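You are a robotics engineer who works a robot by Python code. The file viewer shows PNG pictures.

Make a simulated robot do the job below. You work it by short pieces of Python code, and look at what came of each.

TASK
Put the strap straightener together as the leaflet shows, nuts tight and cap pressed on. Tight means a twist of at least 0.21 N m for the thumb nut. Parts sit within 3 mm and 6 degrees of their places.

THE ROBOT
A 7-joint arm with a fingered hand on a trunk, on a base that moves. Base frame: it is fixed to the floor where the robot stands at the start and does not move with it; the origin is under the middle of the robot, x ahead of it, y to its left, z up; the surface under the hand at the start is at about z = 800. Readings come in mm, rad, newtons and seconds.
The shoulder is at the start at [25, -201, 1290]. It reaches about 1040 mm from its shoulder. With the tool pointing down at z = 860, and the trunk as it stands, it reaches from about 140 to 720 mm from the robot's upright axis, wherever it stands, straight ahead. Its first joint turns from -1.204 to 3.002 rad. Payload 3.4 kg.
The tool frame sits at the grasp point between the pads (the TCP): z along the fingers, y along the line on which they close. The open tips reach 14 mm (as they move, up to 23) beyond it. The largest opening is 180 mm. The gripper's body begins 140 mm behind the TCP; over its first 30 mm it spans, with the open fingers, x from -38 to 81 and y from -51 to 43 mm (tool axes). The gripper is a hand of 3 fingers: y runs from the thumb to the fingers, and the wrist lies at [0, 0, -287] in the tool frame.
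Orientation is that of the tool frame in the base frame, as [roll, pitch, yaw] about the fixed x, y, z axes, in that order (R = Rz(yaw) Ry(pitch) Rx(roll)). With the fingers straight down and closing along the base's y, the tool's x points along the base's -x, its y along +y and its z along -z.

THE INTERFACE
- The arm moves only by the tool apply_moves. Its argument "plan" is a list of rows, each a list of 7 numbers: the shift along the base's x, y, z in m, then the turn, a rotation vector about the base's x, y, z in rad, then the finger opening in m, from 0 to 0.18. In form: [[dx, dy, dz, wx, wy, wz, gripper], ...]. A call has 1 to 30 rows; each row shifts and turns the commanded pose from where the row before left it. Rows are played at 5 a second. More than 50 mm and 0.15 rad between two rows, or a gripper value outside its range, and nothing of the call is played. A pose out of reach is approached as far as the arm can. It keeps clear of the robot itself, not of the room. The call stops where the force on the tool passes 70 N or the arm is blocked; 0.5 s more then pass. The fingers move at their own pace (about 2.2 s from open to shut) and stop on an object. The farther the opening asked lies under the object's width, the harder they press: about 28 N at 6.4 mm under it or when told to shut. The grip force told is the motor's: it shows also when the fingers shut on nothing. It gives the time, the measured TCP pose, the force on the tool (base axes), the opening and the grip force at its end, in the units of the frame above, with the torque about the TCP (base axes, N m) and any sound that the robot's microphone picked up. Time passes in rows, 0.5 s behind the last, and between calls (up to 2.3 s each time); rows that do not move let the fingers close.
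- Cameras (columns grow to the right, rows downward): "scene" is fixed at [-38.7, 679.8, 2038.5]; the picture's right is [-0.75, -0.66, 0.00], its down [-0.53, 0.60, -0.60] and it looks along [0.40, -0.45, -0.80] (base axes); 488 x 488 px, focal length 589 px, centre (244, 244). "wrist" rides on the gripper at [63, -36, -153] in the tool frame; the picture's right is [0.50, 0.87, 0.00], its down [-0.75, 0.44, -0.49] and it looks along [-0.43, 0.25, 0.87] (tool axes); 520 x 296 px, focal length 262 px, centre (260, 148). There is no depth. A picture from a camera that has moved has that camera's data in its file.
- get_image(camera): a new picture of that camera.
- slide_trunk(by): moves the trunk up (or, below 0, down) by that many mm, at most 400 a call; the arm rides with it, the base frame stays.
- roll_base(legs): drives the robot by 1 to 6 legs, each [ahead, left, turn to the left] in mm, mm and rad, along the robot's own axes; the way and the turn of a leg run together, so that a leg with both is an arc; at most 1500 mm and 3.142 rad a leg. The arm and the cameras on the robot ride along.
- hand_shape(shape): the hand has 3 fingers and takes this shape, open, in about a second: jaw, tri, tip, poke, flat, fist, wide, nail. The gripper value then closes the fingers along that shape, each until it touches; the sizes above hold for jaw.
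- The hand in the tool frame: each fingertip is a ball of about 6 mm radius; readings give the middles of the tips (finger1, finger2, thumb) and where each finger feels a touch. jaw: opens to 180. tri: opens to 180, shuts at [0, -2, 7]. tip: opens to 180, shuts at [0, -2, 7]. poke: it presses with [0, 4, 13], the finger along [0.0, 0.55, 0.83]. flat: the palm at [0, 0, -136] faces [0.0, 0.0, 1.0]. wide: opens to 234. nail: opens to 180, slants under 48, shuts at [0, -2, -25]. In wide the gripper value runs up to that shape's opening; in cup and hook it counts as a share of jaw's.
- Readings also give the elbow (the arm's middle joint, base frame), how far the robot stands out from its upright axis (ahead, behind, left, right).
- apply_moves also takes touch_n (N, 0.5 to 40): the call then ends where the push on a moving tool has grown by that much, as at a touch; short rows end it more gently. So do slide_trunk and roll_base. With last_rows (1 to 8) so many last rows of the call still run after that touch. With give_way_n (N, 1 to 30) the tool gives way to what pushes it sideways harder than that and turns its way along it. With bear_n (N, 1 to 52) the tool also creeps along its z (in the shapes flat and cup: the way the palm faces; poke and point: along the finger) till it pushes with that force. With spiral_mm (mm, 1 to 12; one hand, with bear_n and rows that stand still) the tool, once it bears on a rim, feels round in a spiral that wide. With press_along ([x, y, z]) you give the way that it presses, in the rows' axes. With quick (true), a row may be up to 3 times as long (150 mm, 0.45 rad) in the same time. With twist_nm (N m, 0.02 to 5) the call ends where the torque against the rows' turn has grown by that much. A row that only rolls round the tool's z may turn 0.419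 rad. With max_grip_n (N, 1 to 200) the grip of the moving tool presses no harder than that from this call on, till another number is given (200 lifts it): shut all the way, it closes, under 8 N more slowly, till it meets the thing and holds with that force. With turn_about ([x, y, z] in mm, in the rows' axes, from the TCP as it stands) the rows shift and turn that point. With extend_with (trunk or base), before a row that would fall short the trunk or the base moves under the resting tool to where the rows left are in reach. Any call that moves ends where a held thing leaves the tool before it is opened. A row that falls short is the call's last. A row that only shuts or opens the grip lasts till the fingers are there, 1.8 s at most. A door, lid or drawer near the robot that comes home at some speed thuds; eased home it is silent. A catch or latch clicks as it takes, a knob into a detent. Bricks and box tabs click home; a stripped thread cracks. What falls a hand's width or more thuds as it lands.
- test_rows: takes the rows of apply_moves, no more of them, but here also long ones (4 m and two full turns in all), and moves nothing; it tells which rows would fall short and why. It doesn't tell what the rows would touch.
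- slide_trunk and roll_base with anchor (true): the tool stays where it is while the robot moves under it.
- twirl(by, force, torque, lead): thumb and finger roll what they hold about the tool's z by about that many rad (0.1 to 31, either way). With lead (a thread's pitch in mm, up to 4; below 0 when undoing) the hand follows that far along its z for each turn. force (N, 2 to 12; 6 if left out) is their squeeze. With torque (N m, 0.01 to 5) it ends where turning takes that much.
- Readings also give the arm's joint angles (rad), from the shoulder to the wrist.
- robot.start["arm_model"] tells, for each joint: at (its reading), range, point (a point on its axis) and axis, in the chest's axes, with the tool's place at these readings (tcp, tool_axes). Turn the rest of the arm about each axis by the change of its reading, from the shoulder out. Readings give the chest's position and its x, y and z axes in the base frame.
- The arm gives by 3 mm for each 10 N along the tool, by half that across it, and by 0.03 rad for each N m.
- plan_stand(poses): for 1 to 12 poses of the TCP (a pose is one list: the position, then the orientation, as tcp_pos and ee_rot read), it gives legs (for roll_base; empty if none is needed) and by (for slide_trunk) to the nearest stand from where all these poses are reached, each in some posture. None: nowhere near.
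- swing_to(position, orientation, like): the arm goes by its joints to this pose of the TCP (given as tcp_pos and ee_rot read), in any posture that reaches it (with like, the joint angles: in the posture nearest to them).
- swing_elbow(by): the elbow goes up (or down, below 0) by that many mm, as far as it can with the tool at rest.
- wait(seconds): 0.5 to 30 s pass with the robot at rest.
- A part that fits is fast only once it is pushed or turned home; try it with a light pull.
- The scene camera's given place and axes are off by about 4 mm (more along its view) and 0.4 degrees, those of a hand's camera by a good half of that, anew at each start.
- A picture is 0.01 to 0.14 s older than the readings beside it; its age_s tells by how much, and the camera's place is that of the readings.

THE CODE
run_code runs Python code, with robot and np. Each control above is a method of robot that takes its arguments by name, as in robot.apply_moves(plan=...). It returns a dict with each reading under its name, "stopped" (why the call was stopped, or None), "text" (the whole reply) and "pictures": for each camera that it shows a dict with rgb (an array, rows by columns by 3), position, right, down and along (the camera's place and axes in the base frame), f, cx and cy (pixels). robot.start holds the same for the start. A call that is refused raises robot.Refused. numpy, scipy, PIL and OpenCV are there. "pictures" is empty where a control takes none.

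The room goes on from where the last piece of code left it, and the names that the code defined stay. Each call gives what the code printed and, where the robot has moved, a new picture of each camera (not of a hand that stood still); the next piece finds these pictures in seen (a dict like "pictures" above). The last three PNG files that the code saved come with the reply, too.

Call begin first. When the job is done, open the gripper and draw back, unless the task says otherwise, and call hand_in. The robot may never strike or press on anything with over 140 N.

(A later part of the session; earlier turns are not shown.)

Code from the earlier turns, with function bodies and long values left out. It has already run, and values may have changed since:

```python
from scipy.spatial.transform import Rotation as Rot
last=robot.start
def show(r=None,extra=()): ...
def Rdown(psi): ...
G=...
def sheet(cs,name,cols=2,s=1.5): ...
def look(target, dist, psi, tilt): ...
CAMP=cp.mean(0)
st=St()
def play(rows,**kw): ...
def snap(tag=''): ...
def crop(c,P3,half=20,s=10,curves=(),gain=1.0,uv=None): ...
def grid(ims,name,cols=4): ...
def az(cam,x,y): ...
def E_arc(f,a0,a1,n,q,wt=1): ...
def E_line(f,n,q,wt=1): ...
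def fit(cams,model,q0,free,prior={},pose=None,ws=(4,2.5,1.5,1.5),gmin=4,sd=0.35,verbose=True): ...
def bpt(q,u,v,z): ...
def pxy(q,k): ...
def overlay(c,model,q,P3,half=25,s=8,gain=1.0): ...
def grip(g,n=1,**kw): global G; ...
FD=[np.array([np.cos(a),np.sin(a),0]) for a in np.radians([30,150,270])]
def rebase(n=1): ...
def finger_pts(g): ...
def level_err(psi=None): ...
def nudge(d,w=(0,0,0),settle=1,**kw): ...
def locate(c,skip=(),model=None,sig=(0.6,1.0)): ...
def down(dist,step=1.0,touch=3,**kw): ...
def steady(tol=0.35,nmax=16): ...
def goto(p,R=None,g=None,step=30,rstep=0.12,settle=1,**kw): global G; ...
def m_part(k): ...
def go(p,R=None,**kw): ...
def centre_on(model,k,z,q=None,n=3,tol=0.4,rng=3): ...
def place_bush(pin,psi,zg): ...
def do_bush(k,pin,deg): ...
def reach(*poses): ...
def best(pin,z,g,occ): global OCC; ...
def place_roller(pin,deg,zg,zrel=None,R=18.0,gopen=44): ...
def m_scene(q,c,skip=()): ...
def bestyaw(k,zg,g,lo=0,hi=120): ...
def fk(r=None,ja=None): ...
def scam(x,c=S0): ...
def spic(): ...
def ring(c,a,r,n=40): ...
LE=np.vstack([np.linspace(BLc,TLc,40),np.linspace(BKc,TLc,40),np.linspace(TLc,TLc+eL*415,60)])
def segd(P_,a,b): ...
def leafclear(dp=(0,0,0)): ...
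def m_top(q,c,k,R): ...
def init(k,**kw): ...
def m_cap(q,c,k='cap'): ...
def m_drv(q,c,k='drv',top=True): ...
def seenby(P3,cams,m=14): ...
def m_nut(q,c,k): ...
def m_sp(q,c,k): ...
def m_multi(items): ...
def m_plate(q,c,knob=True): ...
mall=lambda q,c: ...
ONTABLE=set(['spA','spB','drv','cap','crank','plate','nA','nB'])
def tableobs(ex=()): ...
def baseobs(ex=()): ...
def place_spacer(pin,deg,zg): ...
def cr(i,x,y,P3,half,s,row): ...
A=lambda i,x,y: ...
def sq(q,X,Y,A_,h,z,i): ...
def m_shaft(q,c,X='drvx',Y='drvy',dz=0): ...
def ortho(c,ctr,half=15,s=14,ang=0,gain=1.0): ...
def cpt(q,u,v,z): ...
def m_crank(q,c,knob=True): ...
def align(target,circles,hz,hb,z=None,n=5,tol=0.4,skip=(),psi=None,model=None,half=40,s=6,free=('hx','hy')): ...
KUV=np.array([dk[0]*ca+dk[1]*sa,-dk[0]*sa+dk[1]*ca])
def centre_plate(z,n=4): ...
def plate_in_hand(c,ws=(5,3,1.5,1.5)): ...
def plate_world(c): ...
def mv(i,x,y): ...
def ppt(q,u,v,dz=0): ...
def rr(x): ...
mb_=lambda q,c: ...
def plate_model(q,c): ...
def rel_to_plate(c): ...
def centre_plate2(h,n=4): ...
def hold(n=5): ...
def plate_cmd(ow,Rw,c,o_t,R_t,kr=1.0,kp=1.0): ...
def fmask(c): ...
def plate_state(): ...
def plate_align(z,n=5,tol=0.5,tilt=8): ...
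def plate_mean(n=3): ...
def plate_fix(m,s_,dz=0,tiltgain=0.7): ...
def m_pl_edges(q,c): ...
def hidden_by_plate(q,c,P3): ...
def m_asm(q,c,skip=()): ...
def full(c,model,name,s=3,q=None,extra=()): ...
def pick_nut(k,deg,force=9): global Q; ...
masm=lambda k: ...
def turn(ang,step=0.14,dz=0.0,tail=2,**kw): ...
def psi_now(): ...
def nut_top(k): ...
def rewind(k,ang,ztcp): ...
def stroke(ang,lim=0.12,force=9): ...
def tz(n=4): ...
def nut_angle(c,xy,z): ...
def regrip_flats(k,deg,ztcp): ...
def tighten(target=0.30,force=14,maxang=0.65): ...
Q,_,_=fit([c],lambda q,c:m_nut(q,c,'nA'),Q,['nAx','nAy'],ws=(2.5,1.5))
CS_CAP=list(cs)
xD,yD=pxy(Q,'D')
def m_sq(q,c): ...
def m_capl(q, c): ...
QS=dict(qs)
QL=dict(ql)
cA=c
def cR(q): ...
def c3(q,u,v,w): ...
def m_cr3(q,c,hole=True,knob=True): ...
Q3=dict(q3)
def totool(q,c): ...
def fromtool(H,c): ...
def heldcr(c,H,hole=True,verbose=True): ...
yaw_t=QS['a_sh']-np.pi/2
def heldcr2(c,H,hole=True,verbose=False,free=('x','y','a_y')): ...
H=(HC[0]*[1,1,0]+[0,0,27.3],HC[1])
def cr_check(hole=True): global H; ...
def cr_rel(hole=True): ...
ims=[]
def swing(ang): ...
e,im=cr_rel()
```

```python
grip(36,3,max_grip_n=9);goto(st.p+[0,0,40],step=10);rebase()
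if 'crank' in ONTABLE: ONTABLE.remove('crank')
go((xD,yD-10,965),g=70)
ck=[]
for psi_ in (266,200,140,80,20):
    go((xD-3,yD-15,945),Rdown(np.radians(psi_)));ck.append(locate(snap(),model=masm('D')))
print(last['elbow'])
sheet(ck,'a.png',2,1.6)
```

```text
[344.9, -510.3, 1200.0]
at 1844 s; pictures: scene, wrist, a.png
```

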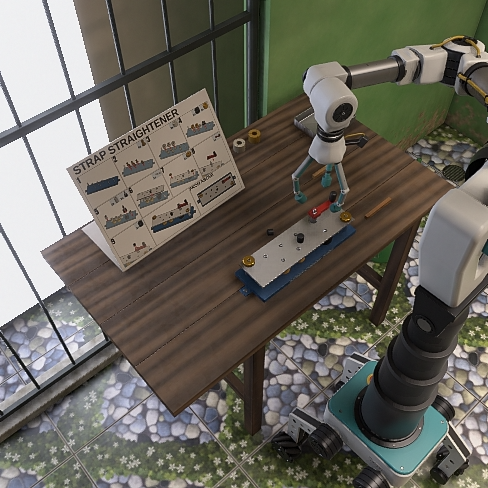

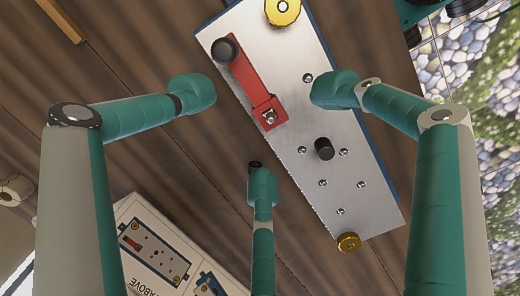

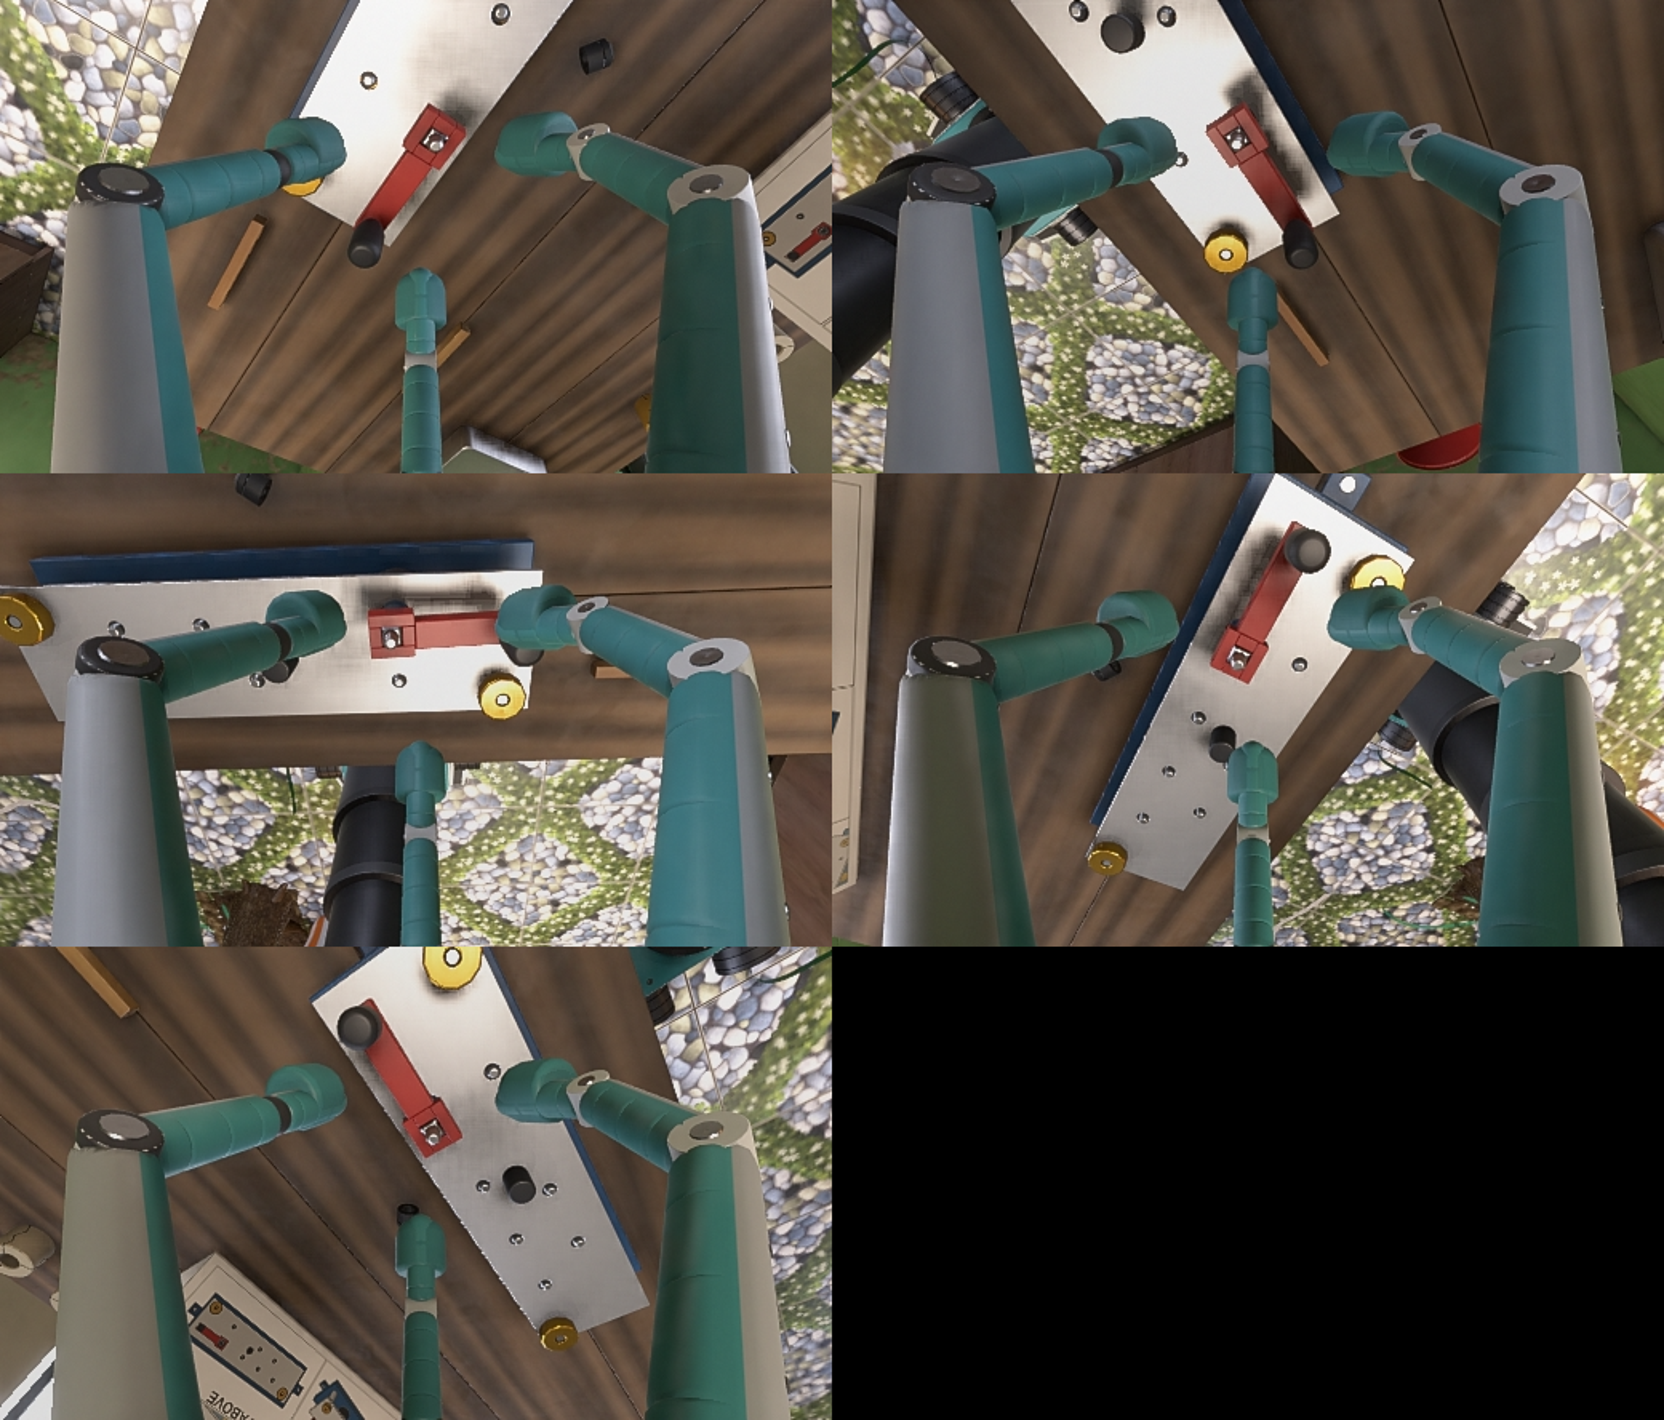

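```python
def m_cr4(q,c):
    els=[];S=[(1,1),(-1,1),(-1,-1),(1,-1),(1,1)];R=cR(q);cp=R.T@(c['position']-c3(q,0,0,0))
    for i in range(4):
        (a,b),(a2,b2)=S[i],S[i+1];n_=np.array([(a+a2)/2,(b+b2)/2]);fac=(cp[:2]@n_-q['O'])/cp[2]
        if i==3: continue
        L=lambda w:E_line(lambda q,a=a,b=b,a2=a2,b2=b2:(c3(q,(a*.9+a2*.1)*q['O'],(b*.9+b2*.1)*q['O'],w(q)),c3(q,(a2*.9+a*.1)*q['O'],(b2*.9+b*.1)*q['O'],w(q))),12,q)
        if fac<0: els.append(L(lambda q:0))
        else:
            els.append(L(lambda q:-q['T']))
            if fac>0.25: els.append(L(lambda q:0))
    for s_ in(1,-1):
        fac=(cp[1]*s_-q['W'])/cp[2]
        L=lambda w:E_line(lambda q,s_=s_:(c3(q,16,s_*q['W'],w(q)),c3(q,48,s_*q['W'],w(q))),16,q)
        if fac<0: els.append(L(lambda q:q['dA']))
        else:
            els.append(L(lambda q:-q['T']-q['dA']))
            if fac>0.25: els.append(L(lambda q:q['dA']))
    k=c3(q,q['L'],0,q['KH']);a=az(c,k[0],k[1]);els.append(E_arc(lambda q:(*c3(q,q['L'],0,q['KH']),q['KR']),a+1.9,a+2*np.pi-1.9,12,q))
    return els
q4=dict(Q3);q4.update(x=463.7,y=-161.6,z=886,a_y=np.radians(-99.5),a_p=0.03,a_r=0,T=10,dA=-0.7,W=7.9,KH=28.6,KR=8.3)
q4,cc,D=fit(ck,m_cr4,q4,['x','y','z','a_y','a_p','a_r','T','O','W','dA'],ws=(3,2,1.5,1.2),pose=(0.3,0.4))
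print(np.degrees([q4['a_y'],q4['a_p'],q4['a_r']]))
q5=dict(Q3);q5.update(x=618,y=-86.6,z=809.6,a_y=0.527,a_p=0,a_r=0,T=10,dA=-0.7,W=7.9,KH=28.6,KR=8.3)
q5,_,_=fit(CS_CAP+[cA],m_cr4,q5,['x','y','z','a_y','a_p','a_r','T','O','W','dA'],ws=(3,2,1.5,1.2),pose=(0.6,1))
grid([overlay(c,m_cr4,q4,c3(q4,28,0,5),55,5) for c in cc],'a.png',3)
```

```text
x=462.67±0.14 y=-161.63±0.14 z=889.53±0.23 a_y=-1.7110±0.00 a_p=0.0726±0.00 a_r=0.0163±0.00 T=11.44±0.28 O=11.73±0.04 W=7.62±0.04 dA=0.15±0.19 | n 438 med 0.1
[-98.03   4.16   0.93]
x=617.26±0.32 y=-87.35±0.32 z=813.26±0.48 a_y=0.5274±0.00 a_p=-0.0157±0.01 a_r=0.0327±0.00 T=9.63±0.47 O=11.14±0.05 W=7.80±0.16 dA=-6.02±1.13 | n 302 med 0.11
at 1844 s; pictures: a.png
```

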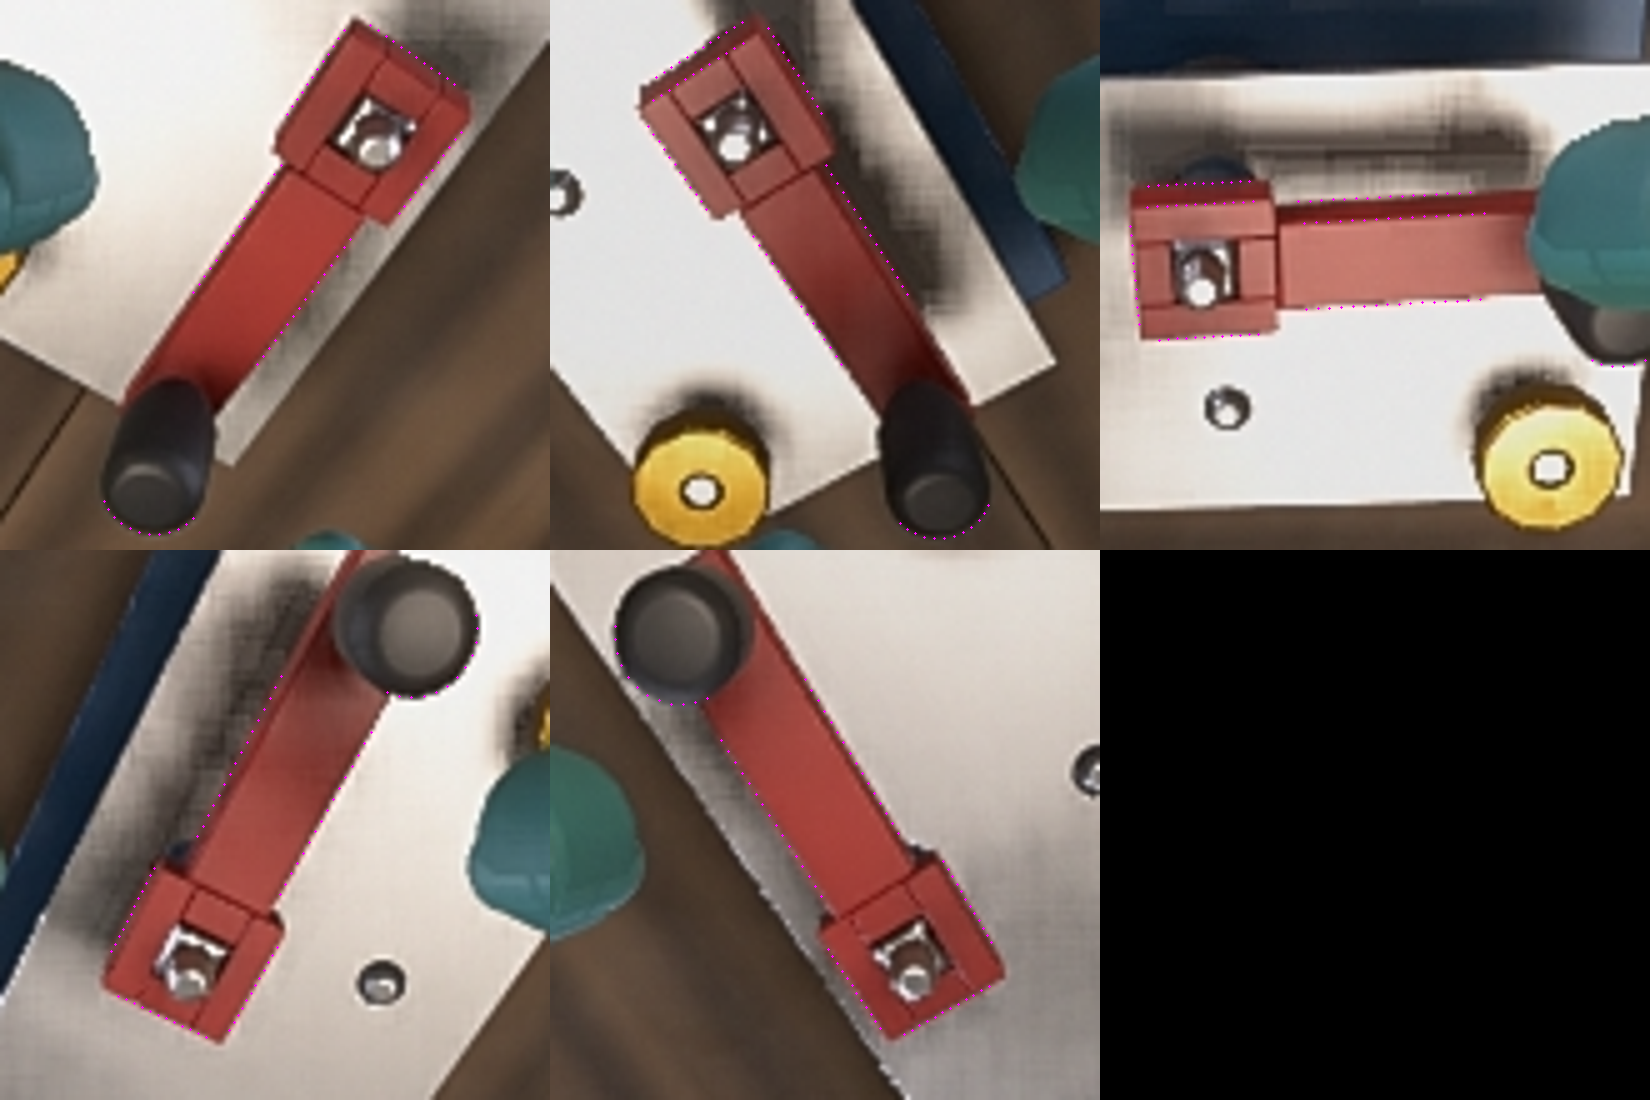

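```python
tgt=np.array([xD,yD,880.])
for psi_ in(-10,10,120,142,165):
  for tilt in(60,72):
    p,R=look(tgt,235,np.radians(psi_),np.radians(tilt));print(psi_,tilt,p,end=' ');reach((p+[0,0,50],R),(p,R))
print(LE, last['joint angles'],CAMP)
```

```text
-10 60 [ 404.38 -183.06  903.28] would fall short: row 1, 2 (row 1: joint 4, 7 at its end (1 is at the shoulder); short by 8.0 mm and 0.087 rad; the last pose is in reach with the trunk moved by 50.0 mm; with extend_with the robot looks for a place from which the rows are in reach)
-10 72 [ 401.12 -184.25  889.66] would fall short: row 1, 2 (row 1: joint 4, 7 at its end (1 is at the shoulder); short by 19.0 mm and 0.262 rad; the last pose is in reach with the trunk moved by 50.0 mm; with extend_with the robot looks for a place from which the rows are in reach)
10 60 [ 415.34 -202.01  903.28] every row is in reach
10 72 [ 412.69 -204.24  889.66] every row is in reach
120 60 [ 518.22 -192.93  903.28] every row is in reach
120 72 [ 521.22 -194.65  889.66] every row is in reach
142 60 [ 526.04 -170.17  903.28] every row is in reach
142 72 [ 529.47 -170.65  889.66] every row is in reach
165 60 [ 524.48 -145.08  903.28] every row is in reach
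165 72 [ 527.83 -144.18  889.66] every row is in reach
[[ 750.54  250.64  801.  ]
 [ 754.28  250.25  807.76]
 [ 758.03  249.86  814.52]
 [ 761.78  249.48  821.28]
 [ 765.53  249.09  828.04]
 [ 769.27  248.7   834.8 ]
 [ 773.02  248.31  841.57]
 [ 776.77  247.92  848.33]
 [ 780.52  247.53  855.09]
 [ 784.26  247.14  861.85]
 [ 788.01  246.75  868.61]
 [ 791.76  246.36  875.37]
 [ 795.51  245.98  882.13]
 [ 799.25  245.59  888.89]
 [ 803.    245.2   895.65]
 [ 806.75  244.81  902.41]
 [ 810.5   244.42  909.17]
 [ 814.25  244.03  915.94]
 [ 817.99  243.64  922.7 ]
 [ 821.74  243.25  929.46]
 [ 825.49  242.87  936.22]
 [ 829.24  242.48  942.98]
 [ 832.98  242.09  949.74]
 [ 836.73  241.7   956.5 ]
 [ 840.48  241.31  963.26]
 [ 844.23  240.92  970.02]
 [ 847.97  240.53  976.78]
 [ 851.72  240.14  983.55]
 [ 855.47  239.75  990.31]
 [ 859.22  239.37  997.07]
 [ 862.96  238.98 1003.83]
 [ 866.71  238.59 1010.59]
 [ 870.46  238.2  1017.35]
 [ 874.21  237.81 1024.11]
 [ 877.95  237.42 1030.87]
 [ 881.7   237.03 1037.63]
 [ 885.45  236.64 1044.39]
 [ 889.2   236.25 1051.15]
 [ 892.94  235.87 1057.92]
 [ 896.69  235.48 1064.68]
 [ 938.26  229.89  801.  ]
 [ 937.2   230.03  807.76]
 [ 936.13  230.17  814.52]
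 [ 935.06  230.32  821.28]
 [ 934.    230.46  828.04]
 [ 932.93  230.6   834.8 ]
 [ 931.87  230.75  841.57]
 [ 930.8   230.89  848.33]
 [ 929.73  231.03  855.09]
 [ 928.67  231.18  861.85]
 [ 927.6   231.32  868.61]
 [ 926.54  231.46  875.37]
 [ 925.47  231.61  882.13]
 [ 924.41  231.75  888.89]
 [ 923.34  231.89  895.65]
 [ 922.27  232.04  902.41]
 [ 921.21  232.18  909.17]
 [ 920.14  232.32  915.94]
 [ 919.08  232.47  922.7 ]
 [ 918.01  232.61  929.46]
 [ 916.94  232.75  936.22]
 [ 915.88  232.9   942.98]
 [ 914.81  233.04  949.74]
 [ 913.75  233.18  956.5 ]
 [ 912.68  233.33  963.26]
 [ 911.61  233.47  970.02]
 [ 910.55  233.61  976.78]
 [ 909.48  233.76  983.55]
 [ 908.42  233.9   990.31]
 [ 907.35  234.04  997.07]
 [ 906.29  234.19 1003.83]
 [ 905.22  234.33 1010.59]
 [ 904.15  234.47 1017.35]
 [ 903.09  234.62 1024.11]
 [ 902.02  234.76 1030.87]
 [ 900.96  234.9  1037.63]
 [ 899.89  235.05 1044.39]
 [ 898.82  235.19 1051.15]
 [ 897.76  235.33 1057.92]
 [ 896.69  235.48 1064.68]
 [ 896.69  235.48 1064.68]
 [ 895.92  228.48 1064.68]
 [ 895.14  221.49 1064.68]
 [ 894.37  214.5  1064.68]
 [ 893.6   207.51 1064.68]
 [ 892.82  200.52 1064.68]
 [ 892.05  193.53 1064.68]
 [ 891.28  186.53 1064.68]
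 [ 890.5   179.54 1064.68]
 [ 889.73  172.55 1064.68]
 [ 888.95  165.56 1064.68]
 [ 888.18  158.57 1064.68]
 [ 887.41  151.58 1064.68]
 [ 886.63  144.58 1064.68]
 [ 885.86  137.59 1064.68]
 [ 885.09  130.6  1064.68]
 [ 884.31  123.61 1064.68]
 [ 883.54  116.62 1064.68]
 [ 882.76  109.63 1064.68]
 [ 881.99  102.63 1064.68]
 [ 881.22   95.64 1064.68]
 [ 880.44   88.65 1064.68]
 [ 879.67   81.66 1064.68]
 [ 878.9    74.67 1064.68]
 [ 878.12   67.68 1064.68]
 [ 877.35   60.68 1064.68]
 [ 876.58   53.69 1064.68]
 [ 875.8    46.7  1064.68]
 [ 875.03   39.71 1064.68]
 [ 874.25   32.72 1064.68]
 [ 873.48   25.73 1064.68]
 [ 872.71   18.73 1064.68]
 [ 871.93   11.74 1064.68]
 [ 871.16    4.75 1064.68]
 [ 870.39   -2.24 1064.68]
 [ 869.61   -9.23 1064.68]
 [ 868.84  -16.22 1064.68]
 [ 868.06  -23.22 1064.68]
 [ 867.29  -30.21 1064.68]
 [ 866.52  -37.2  1064.68]
 [ 865.74  -44.19 1064.68]
 [ 864.97  -51.18 1064.68]
 [ 864.2   -58.18 1064.68]
 [ 863.42  -65.17 1064.68]
 [ 862.65  -72.16 1064.68]
 [ 861.87  -79.15 1064.68]
 [ 861.1   -86.14 1064.68]
 [ 860.33  -93.13 1064.68]
 [ 859.55 -100.13 1064.68]
 [ 858.78 -107.12 1064.68]
 [ 858.01 -114.11 1064.68]
 [ 857.23 -121.1  1064.68]
 [ 856.46 -128.09 1064.68]
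 [ 855.68 -135.08 1064.68]
 [ 854.91 -142.08 1064.68]
 [ 854.14 -149.07 1064.68]
 [ 853.36 -156.06 1064.68]
 [ 852.59 -163.05 1064.68]
 [ 851.82 -170.04 1064.68]
 [ 851.04 -177.03 1064.68]] [1.253, 0.703, -1.346, 1.981, -1.798, 1.676, 2.354] [  63.37  -36.59 -152.5 ]
at 1844 s; pictures: scene, wrist
```

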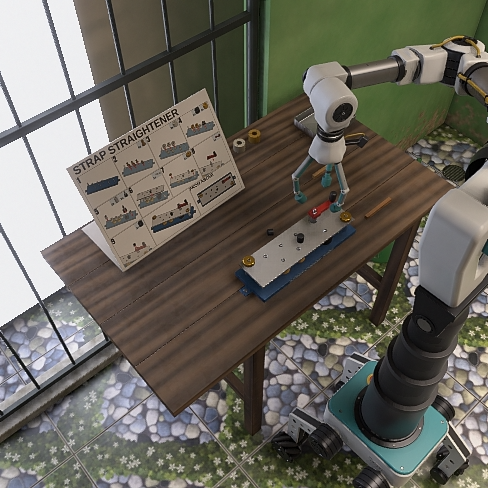

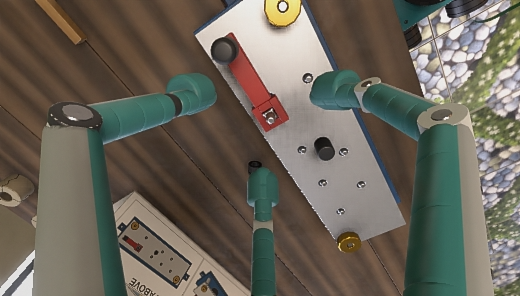

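```python
def hand_spheres(g):
    S=[];lab=[];gs=np.ones(3)*g
    for fd,g_ in zip(FD,gs):
        t=np.cross([0,0,1.],fd)
        for r,y,z in finger_pts(g_): S.append([*(fd*r+t*y+[0,0,z]),0]);lab.append('finger')
        for s in np.linspace(0,1,6): S.append([*(fd*((g_/2+55)*(1-s)+35*s)+[0,0,-48-92*s]),12]);lab.append('link')
    for z,r in[(-165,52),(-200,52),(-240,52),(-287,65)]: S.append([0,0,z,r]);lab.append('body')
    S.append([*CAMP,30]);lab.append('cam');S.append([*(CAMP*[0.8,0.8,1]+[0,0,-25]),30]);lab.append('cam')
    return np.array(S),np.array(lab)
def sd_box(P_,ctr,ang,h):
    ca,sa=np.cos(ang),np.sin(ang);d=P_-ctr;L=np.abs(np.c_[d[:,0]*ca+d[:,1]*sa,-d[:,0]*sa+d[:,1]*ca,d[:,2]])-h
    return np.linalg.norm(np.maximum(L,0),axis=1)+np.minimum(L.max(1),0)
def sd_cyl(P_,x,y,R,zt):
    dh=np.hypot(P_[:,0]-x,P_[:,1]-y)-R;dv=P_[:,2]-zt
    return np.where((dh>0)&(dv>0),np.hypot(dh,dv),np.maximum(dh,dv))
def sd_leaf(P_):
    a=LE[0];t=LE[-1]-LE[80];up=LE[39]-LE[0];t=t/np.linalg.norm(t);Hh=np.linalg.norm(up);up=up/Hh;n=np.cross(t,up);d=P_-a
    L=np.c_[np.abs(d@t-208)-208,np.abs(d@up-Hh/2)-Hh/2,np.abs(d@n)-2];return np.linalg.norm(np.maximum(L,0),axis=1)
def clear3(p,R,g,skip=()):
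    S,lab=hand_spheres(g);P_=np.array(p)+S[:,:3]@R.T;ab=Q['a_b']
    O=dict(table=P_[:,2]-800,base=sd_box(P_,bpt(Q,0,0,807),ab,[164.2,54.5,7]),tabs=sd_box(P_,bpt(Q,0,0,803),ab,[186,12,5]),plate=sd_box(P_,bpt(Q,0,0,834.5),ab,[160,45.5,20.2]),
      nut1=sd_cyl(P_,*pxy(Q,'S1'),14.5,869.5),nut2=sd_cyl(P_,*pxy(Q,'S2'),14.5,869.5),pknob=sd_cyl(P_,*ppt(Q,*KUV)[:2],8.7,875),tip=sd_cyl(P_,xD,yD,4,899.3),
      hub=sd_box(P_,np.array([xD,yD,882.]),ab,[12,12,7]),arm=sd_box(P_,c3(q4,42,0,-6),ab,[30,8,8]),cknob=sd_cyl(P_,*c3(q4,63,0,30)[:2],8.5,916),leaf=sd_leaf(P_),
      old=np.minimum(sd_cyl(P_,806,-335,19,827),sd_cyl(P_,818,-277,19,827)))
    out={k:(round(float((v-S[:,3]).min()),1),str(lab[(v-S[:,3]).argmin()])) for k,v in O.items() if k not in skip}
    return dict(sorted(out.items(),key=lambda kv:kv[1][0])[:4])
def pathclear(p1,R1,g,p0=None,R0=None,n=12,skip=()):
    p0=st.p if p0 is None else p0;R0=st.R if R0 is None else R0;w=Rot.from_matrix(R1@R0.T).as_rotvec();best=None
    for s in np.linspace(0,1,n):
        k,v=next(iter(clear3(p0+(np.array(p1)-p0)*s,Rot.from_rotvec(w*s).as_matrix()@R0,g,skip).items()))
        if best is None or v[0]<best[1][0]: best=(k,v,round(s,2))
    return best
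def sgo(p,R=None,g=None,m=6,skip=(),**kw):
    R=st.R if R is None else R;b=pathclear(p,R,G if g is None else g,skip=skip);assert b[1][0]>m,b
    rows=[list((np.array(p)-st.p)/1000)+list(Rot.from_matrix(R@st.R.T).as_rotvec())+[G/1000]]
    t=robot.test_rows(plan=rows)['text'].split('\n')[0];assert 'every row' in t,t
    go(np.array(p,float),R,g=g,**kw);return b
print(sgo((520,-165,965),Rdown(np.radians(142))))
p,R=look(tgt,215,np.radians(142),np.radians(70));print(p,clear3(p,R,80),clear3(p,R,70))
p,R=look(tgt,225,np.radians(142),np.radians(70));print(p,clear3(p,R,80))
print(sgo(p+[0,0,45],R,g=80),last['elbow'],last['joint angles']);print(sgo(p,R,step=15),last['elbow'],last['joint angles'],leafclear())
cS=locate(snap(),model=masm('D'));print(cS['D'])
grid([crop(cS,np.array([xD,yD-25,885.]),60,8,gain=1.3),crop(cS,np.array([xD,yD,882.]),30,16,[np.array([[xD,yD+y,z] for y in(-8,8) for z in range(855,901,5)])],gain=1.3)],'a.png',2)
```

```text
('cknob', (17.9, 'finger'), np.float64(0.0))
[ 510.48 -167.99  885.14] {'tip': (4.8, 'finger'), 'hub': (14.8, 'finger'), 'arm': (16.4, 'finger'), 'plate': (28.7, 'finger')} {'tip': (2.3, 'finger'), 'hub': (11.6, 'finger'), 'arm': (13.6, 'finger'), 'plate': (27.4, 'finger')}
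[ 519.79 -169.29  888.56] {'tip': (10.8, 'finger'), 'hub': (18.5, 'finger'), 'arm': (21.1, 'finger'), 'plate': (38.7, 'finger')}
('tip', (50.6, 'finger'), np.float64(0.0)) [419.9, -397.6, 1224.8] [1.381, 0.361, -1.693, 0.988, -1.189, 1.859, -0.358]
('tip', (10.8, 'finger'), np.float64(1.0)) [414.7, -384.7, 1203.2] [1.325, 0.333, -1.714, 0.918, -1.22, 1.815, -0.414] {'fore': 105, 'wrist': 104, 'hand': 101, 'knuckle': 229}
[-0.73 -0.41  1.05 -0.11 -0.09  0.06]
at 1856 s; pictures: scene, wrist, a.png
```

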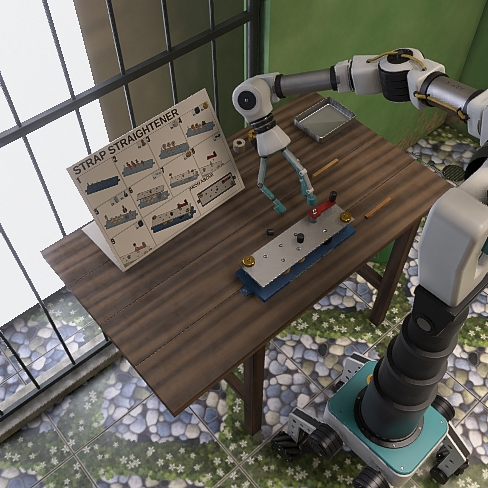

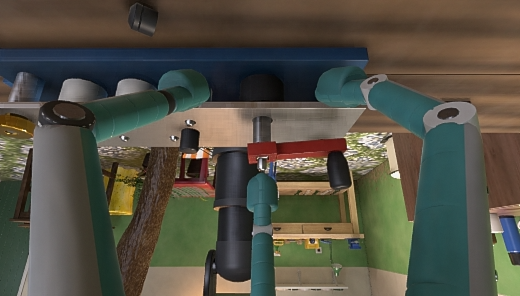

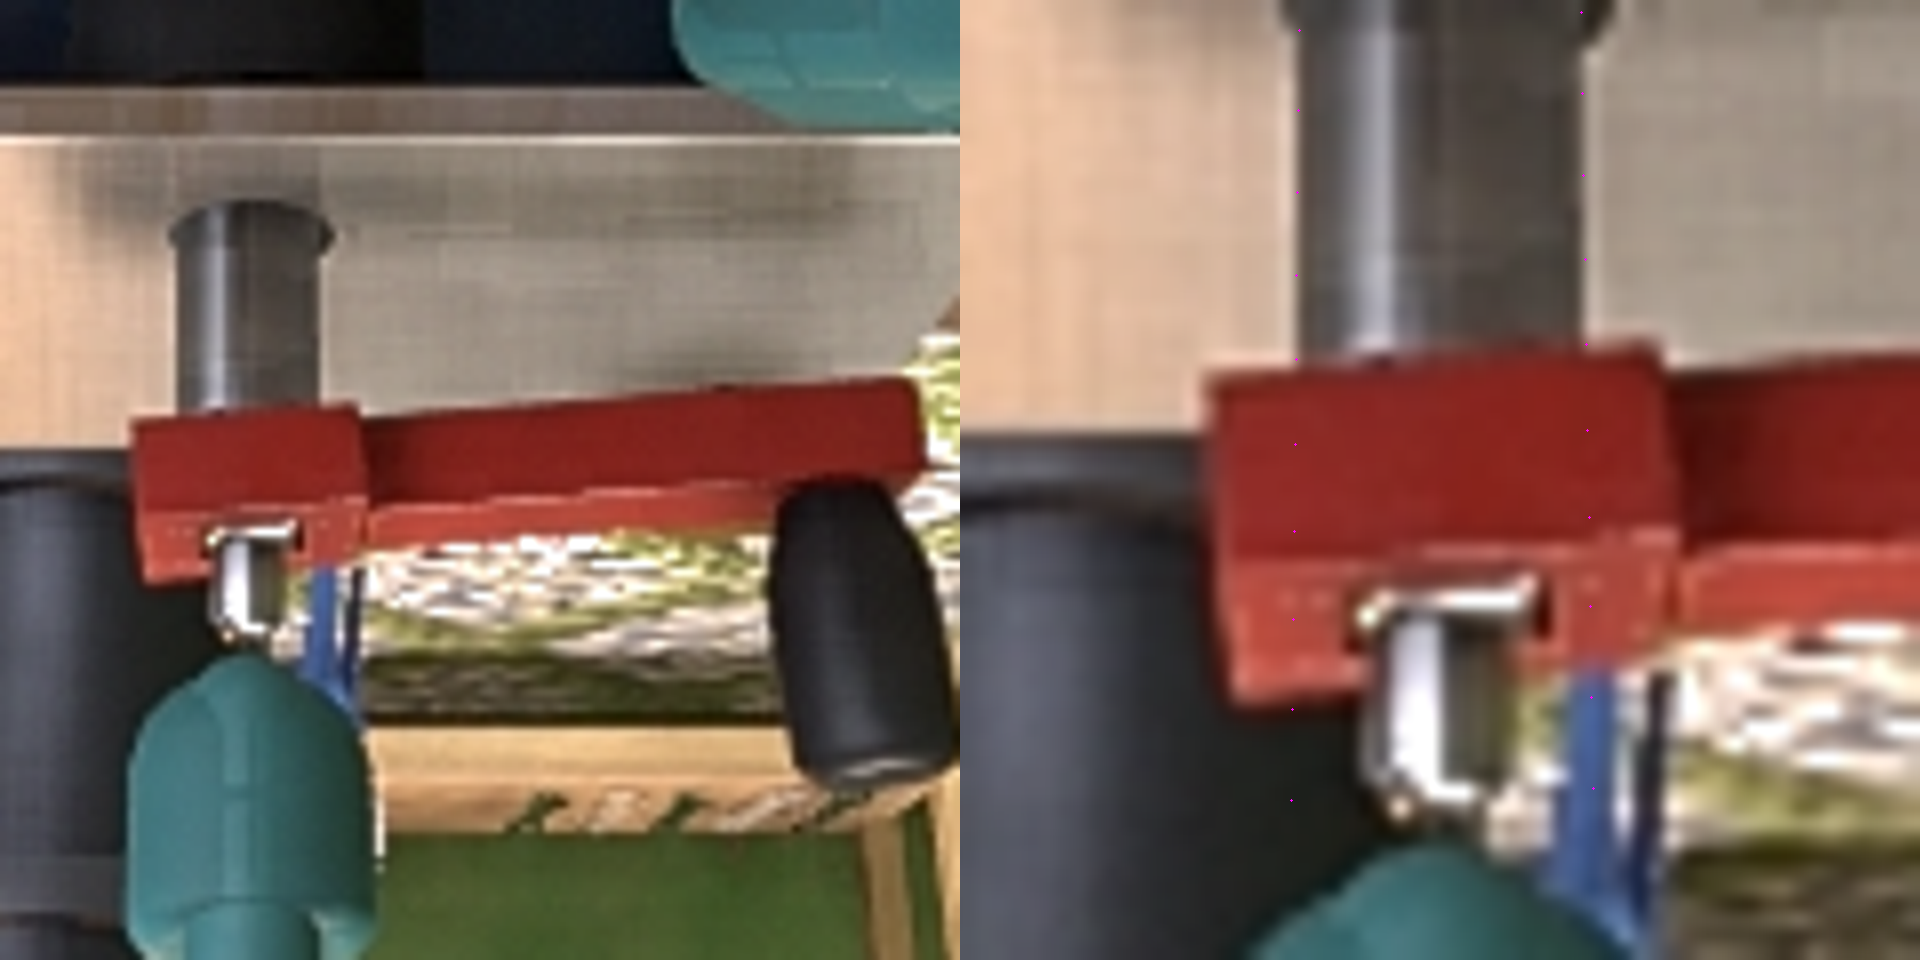

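```python
print(sgo(st.p+[20,0,60],step=20));print(sgo((550,-110,950),Rdown(np.radians(170)),g=30))
def cl_ax(q): return np.array([np.cos(q['a_cl']),np.sin(q['a_cl']),0])
def cl_pt(q,s): return np.array([q['clx'],q['cly'],q['clz']])+s*cl_ax(q)
for s in (7.5,8.5):
  for psi_ in(190,196,202,208):
    print(s,psi_,clear3(np.r_[cl_pt(QL,s)[:2],816],Rdown(np.radians(psi_)),30,skip=('table',)))
xy=cl_pt(QL,8)[:2]
print(sgo((*xy,900),Rdown(np.radians(198))));print(sgo((*xy,850),step=15,touch_n=4))
c=snap();ql,_,_=fit([c],m_capl,QL,['clx','cly','a_cl'],ws=(2.5,1.5,1.5));print(c['tp'])
overlay(c,m_capl,ql,cl_pt(ql,8),50,8,gain=1.8).save('a.png')
```

```text
('tip', (10.8, 'finger'), np.float64(0.0))
('tip', (63.7, 'finger'), np.float64(0.55))
7.5 190 {'plate': (-3.7, 'finger'), 'base': (2.2, 'finger'), 'hub': (13.1, 'link'), 'tip': (23.2, 'link')}
7.5 196 {'plate': (-1.8, 'link'), 'base': (4.1, 'finger'), 'hub': (13.0, 'link'), 'tip': (23.4, 'link')}
7.5 202 {'plate': (1.9, 'link'), 'base': (7.0, 'finger'), 'hub': (15.6, 'link'), 'tip': (25.8, 'link')}
7.5 208 {'plate': (-1.7, 'link'), 'base': (4.3, 'finger'), 'hub': (20.2, 'link'), 'tip': (29.8, 'link')}
8.5 190 {'plate': (-3.7, 'finger'), 'base': (2.5, 'finger'), 'hub': (14.0, 'link'), 'tip': (24.2, 'link')}
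8.5 196 {'plate': (-1.6, 'link'), 'base': (4.7, 'finger'), 'hub': (13.9, 'link'), 'tip': (24.4, 'link')}
8.5 202 {'plate': (2.3, 'link'), 'base': (7.6, 'finger'), 'hub': (16.4, 'link'), 'tip': (26.7, 'link')}
8.5 208 {'plate': (-1.4, 'link'), 'base': (4.8, 'finger'), 'hub': (21.0, 'link'), 'tip': (30.7, 'link')}
('plate', (37.6, 'finger'), np.float64(1.0))
('hub', (13.3, 'link'), np.float64(1.0))
clx=539.71±0.11 cly=-93.55±0.11 a_cl=0.7963±0.01 | n 44 med 0.17
[545.66 -88.34 850.69]
at 1869 s; pictures: scene, wrist, a.png
```

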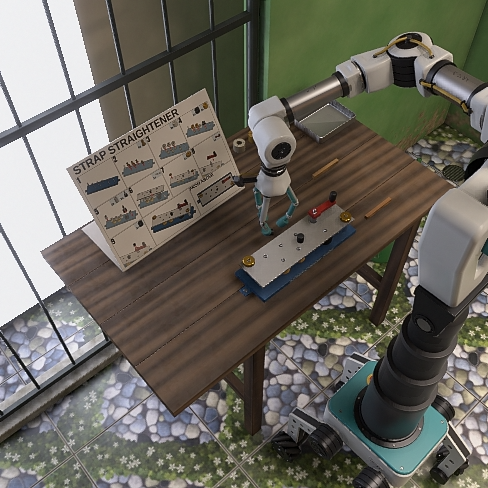

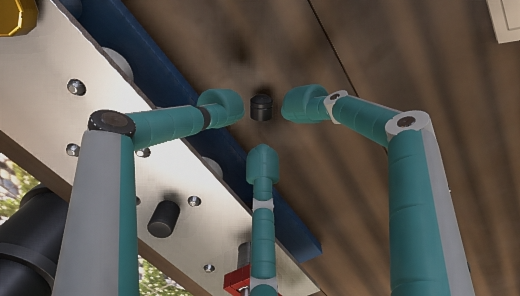

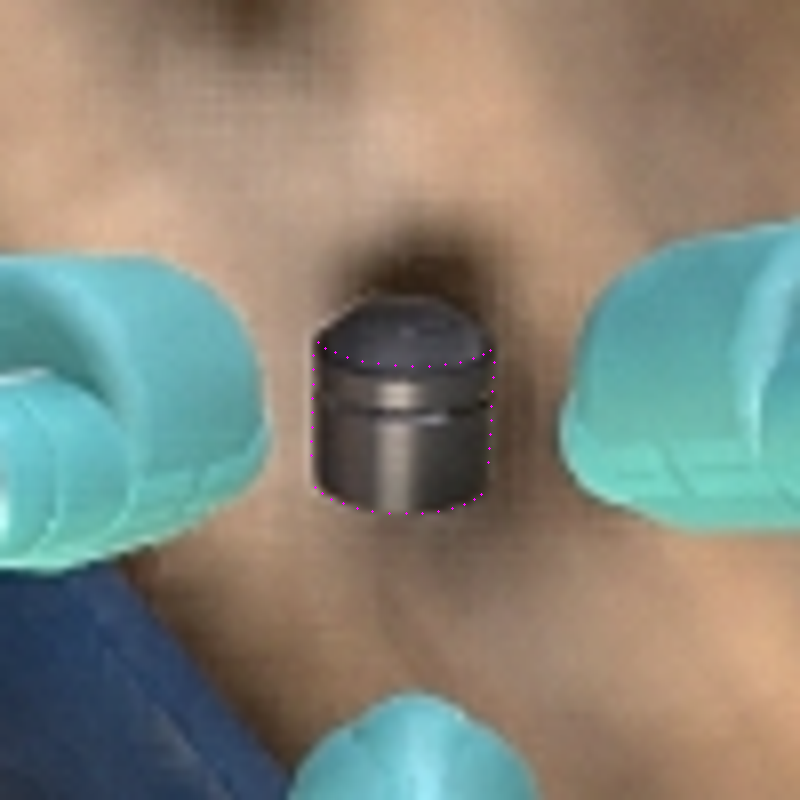

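```python
QL=dict(ql);nb=np.array([np.cos(Q['a_b']+np.pi/2),np.sin(Q['a_b']+np.pi/2),0])
tp=cl_pt(QL,10.5)+1.0*nb;Rg=Rdown(np.radians(202));print(tp,clear3(np.r_[tp[:2],816],Rg,28))
grip(34,1);grip(28,1)
goto(np.r_[(st.p+tp-c['tp'])[:2],st.p[2]-14],Rot.from_euler('z',np.radians(4)).as_matrix()@st.R,step=8,touch_n=2)
for i in range(3):
    c=snap();ql,_,_=fit([c],m_capl,QL,['clx','cly','a_cl'],ws=(2.5,1.5,1.5),verbose=False);d=(cl_pt(ql,10.5)+nb-c['tp'])*[1,1,0];print(d,c['tp'],level_err())
    if np.linalg.norm(d)<0.6: break
    nudge(d*0.8);steady()
r=down(c['tp'][2]-817.5,1.5,2);steady()
c=snap();ql,_,_=fit([c],m_capl,QL,['clx','cly','a_cl'],ws=(2.5,1.5,1.5));print(cl_pt(ql,10.5)-c['tp']);show(extra=['touch'])
overlay(c,m_capl,ql,cl_pt(ql,8),50,8,gain=1.8).save('a.png')
```

```text
[548.04 -86.18 809.  ] {'table': (0.7, 'finger'), 'plate': (5.0, 'link'), 'base': (10.9, 'finger'), 'hub': (20.3, 'link')}
[ 0.11  0.11 -0.  ] [547.25 -87.13 836.44] [0. 0. 0.]
  down -> z 816.6 F [-0.4, -0.2, -0.4] T [0.03, 0.0, 0.0] stop  
clx=539.89±0.10 cly=-93.76±0.10 a_cl=0.8164±0.01 | n 37 med 0.16
[-0.91 -0.42 -7.53]
t 1876.7 stop None tcp [547.9, -86.4, 816.6] rot [3.14, 0.0, 0.387] F [-0.6, -0.1, 0.6] T [0.05, 0.01, 0.01] gap 27.9 gf 0.0 ('touch', None)
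at 1877 s; pictures: scene, wrist, a.png
```

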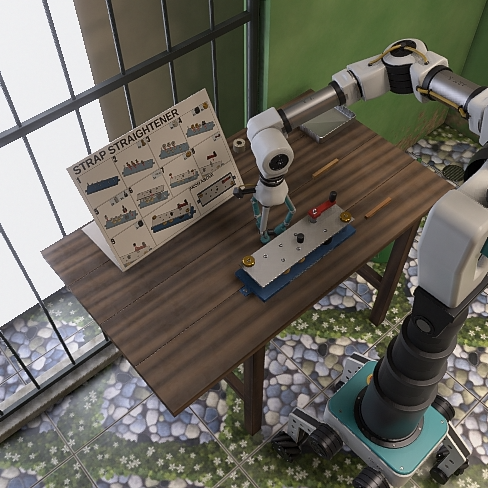

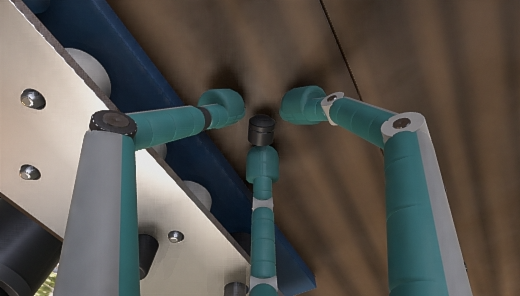

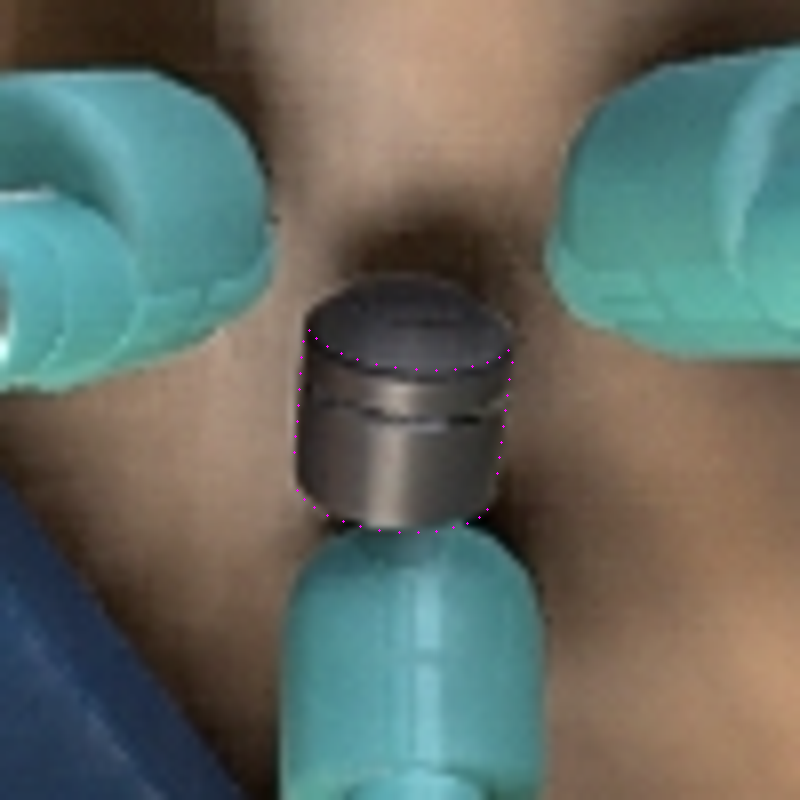

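```python
QL=dict(ql)
d=(cl_pt(QL,9.0)-c['tp'])*[1,1,0];print(d)
r=play([list(d/3000)+[0,0,0,G/1000]]*3+[[0,0,0,0,0,0,G/1000]],touch_n=2);print(r['stopped']);steady()
r=down(1.0,0.5,1.5);hold(4)
c1=snap()
grip(0,6,max_grip_n=6);hold(4);show(extra=['touch'])
c2=snap()
goto(st.p+[0,0,8],step=3);c3_=snap();show(extra=['touch','fingertips'])
grid([crop(c_,None,36,8,gain=1.8,uv=(262,132)) for c_ in(c1,c2,c3_)],'a.png',3)
```

```text
[-1.93 -1.51 -0.  ]
None
  down -> z 816.3 F [-0.2, -0.3, -0.3] T [0.02, -0.02, 0.01] stop  
  t 1879.6 z 815.2 meanF [0.09, -0.13, 0.07] T [-0.02, 0.03, 0.02] gap 27.9 gf 0.1 tips [[17.3, 9.3, 6.9], [-18.1, 10.1, 7.8], [-0.3, -19.5, 7.4]] 
  t 1882.3 z 815.2 meanF [-0.03, 0.0, -0.09] T [-0.02, -0.02, -0.04] gap 16.0 gf 3.9 tips [[10.8, 4.5, 6.8], [-12.6, 7.7, 6.5], [1.0, -13.0, 6.0]] 
t 1882.3 stop None tcp [545.1, -87.8, 815.3] rot [3.14, 0.0, 0.387] F [0.0, 0.3, 0.7] T [-0.02, -0.02, -0.04] gap 16.0 gf 3.9 ('touch', [[6.4, 4.3, 6.7], [-9.8, 7.5, 6.2], [-2.6, -8.1, 5.8]])
t 1884.7 stop None tcp [546.5, -88.2, 823.4] rot [3.14, 0.0, 0.387] F [0.4, -0.1, -0.6] T [-0.01, 0.0, -0.03] gap 15.9 gf 4.6 ('touch', [[5.5, 4.9, 6.8], [-9.4, 6.9, 7.4], [-2.2, -8.1, 5.8]]) ('fingertips', [[10.0, 5.7, 7.6], [-12.6, 7.7, 6.5], [1.0, -13.0, 6.0]])
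at 1885 s; pictures: scene, wrist, a.png
```

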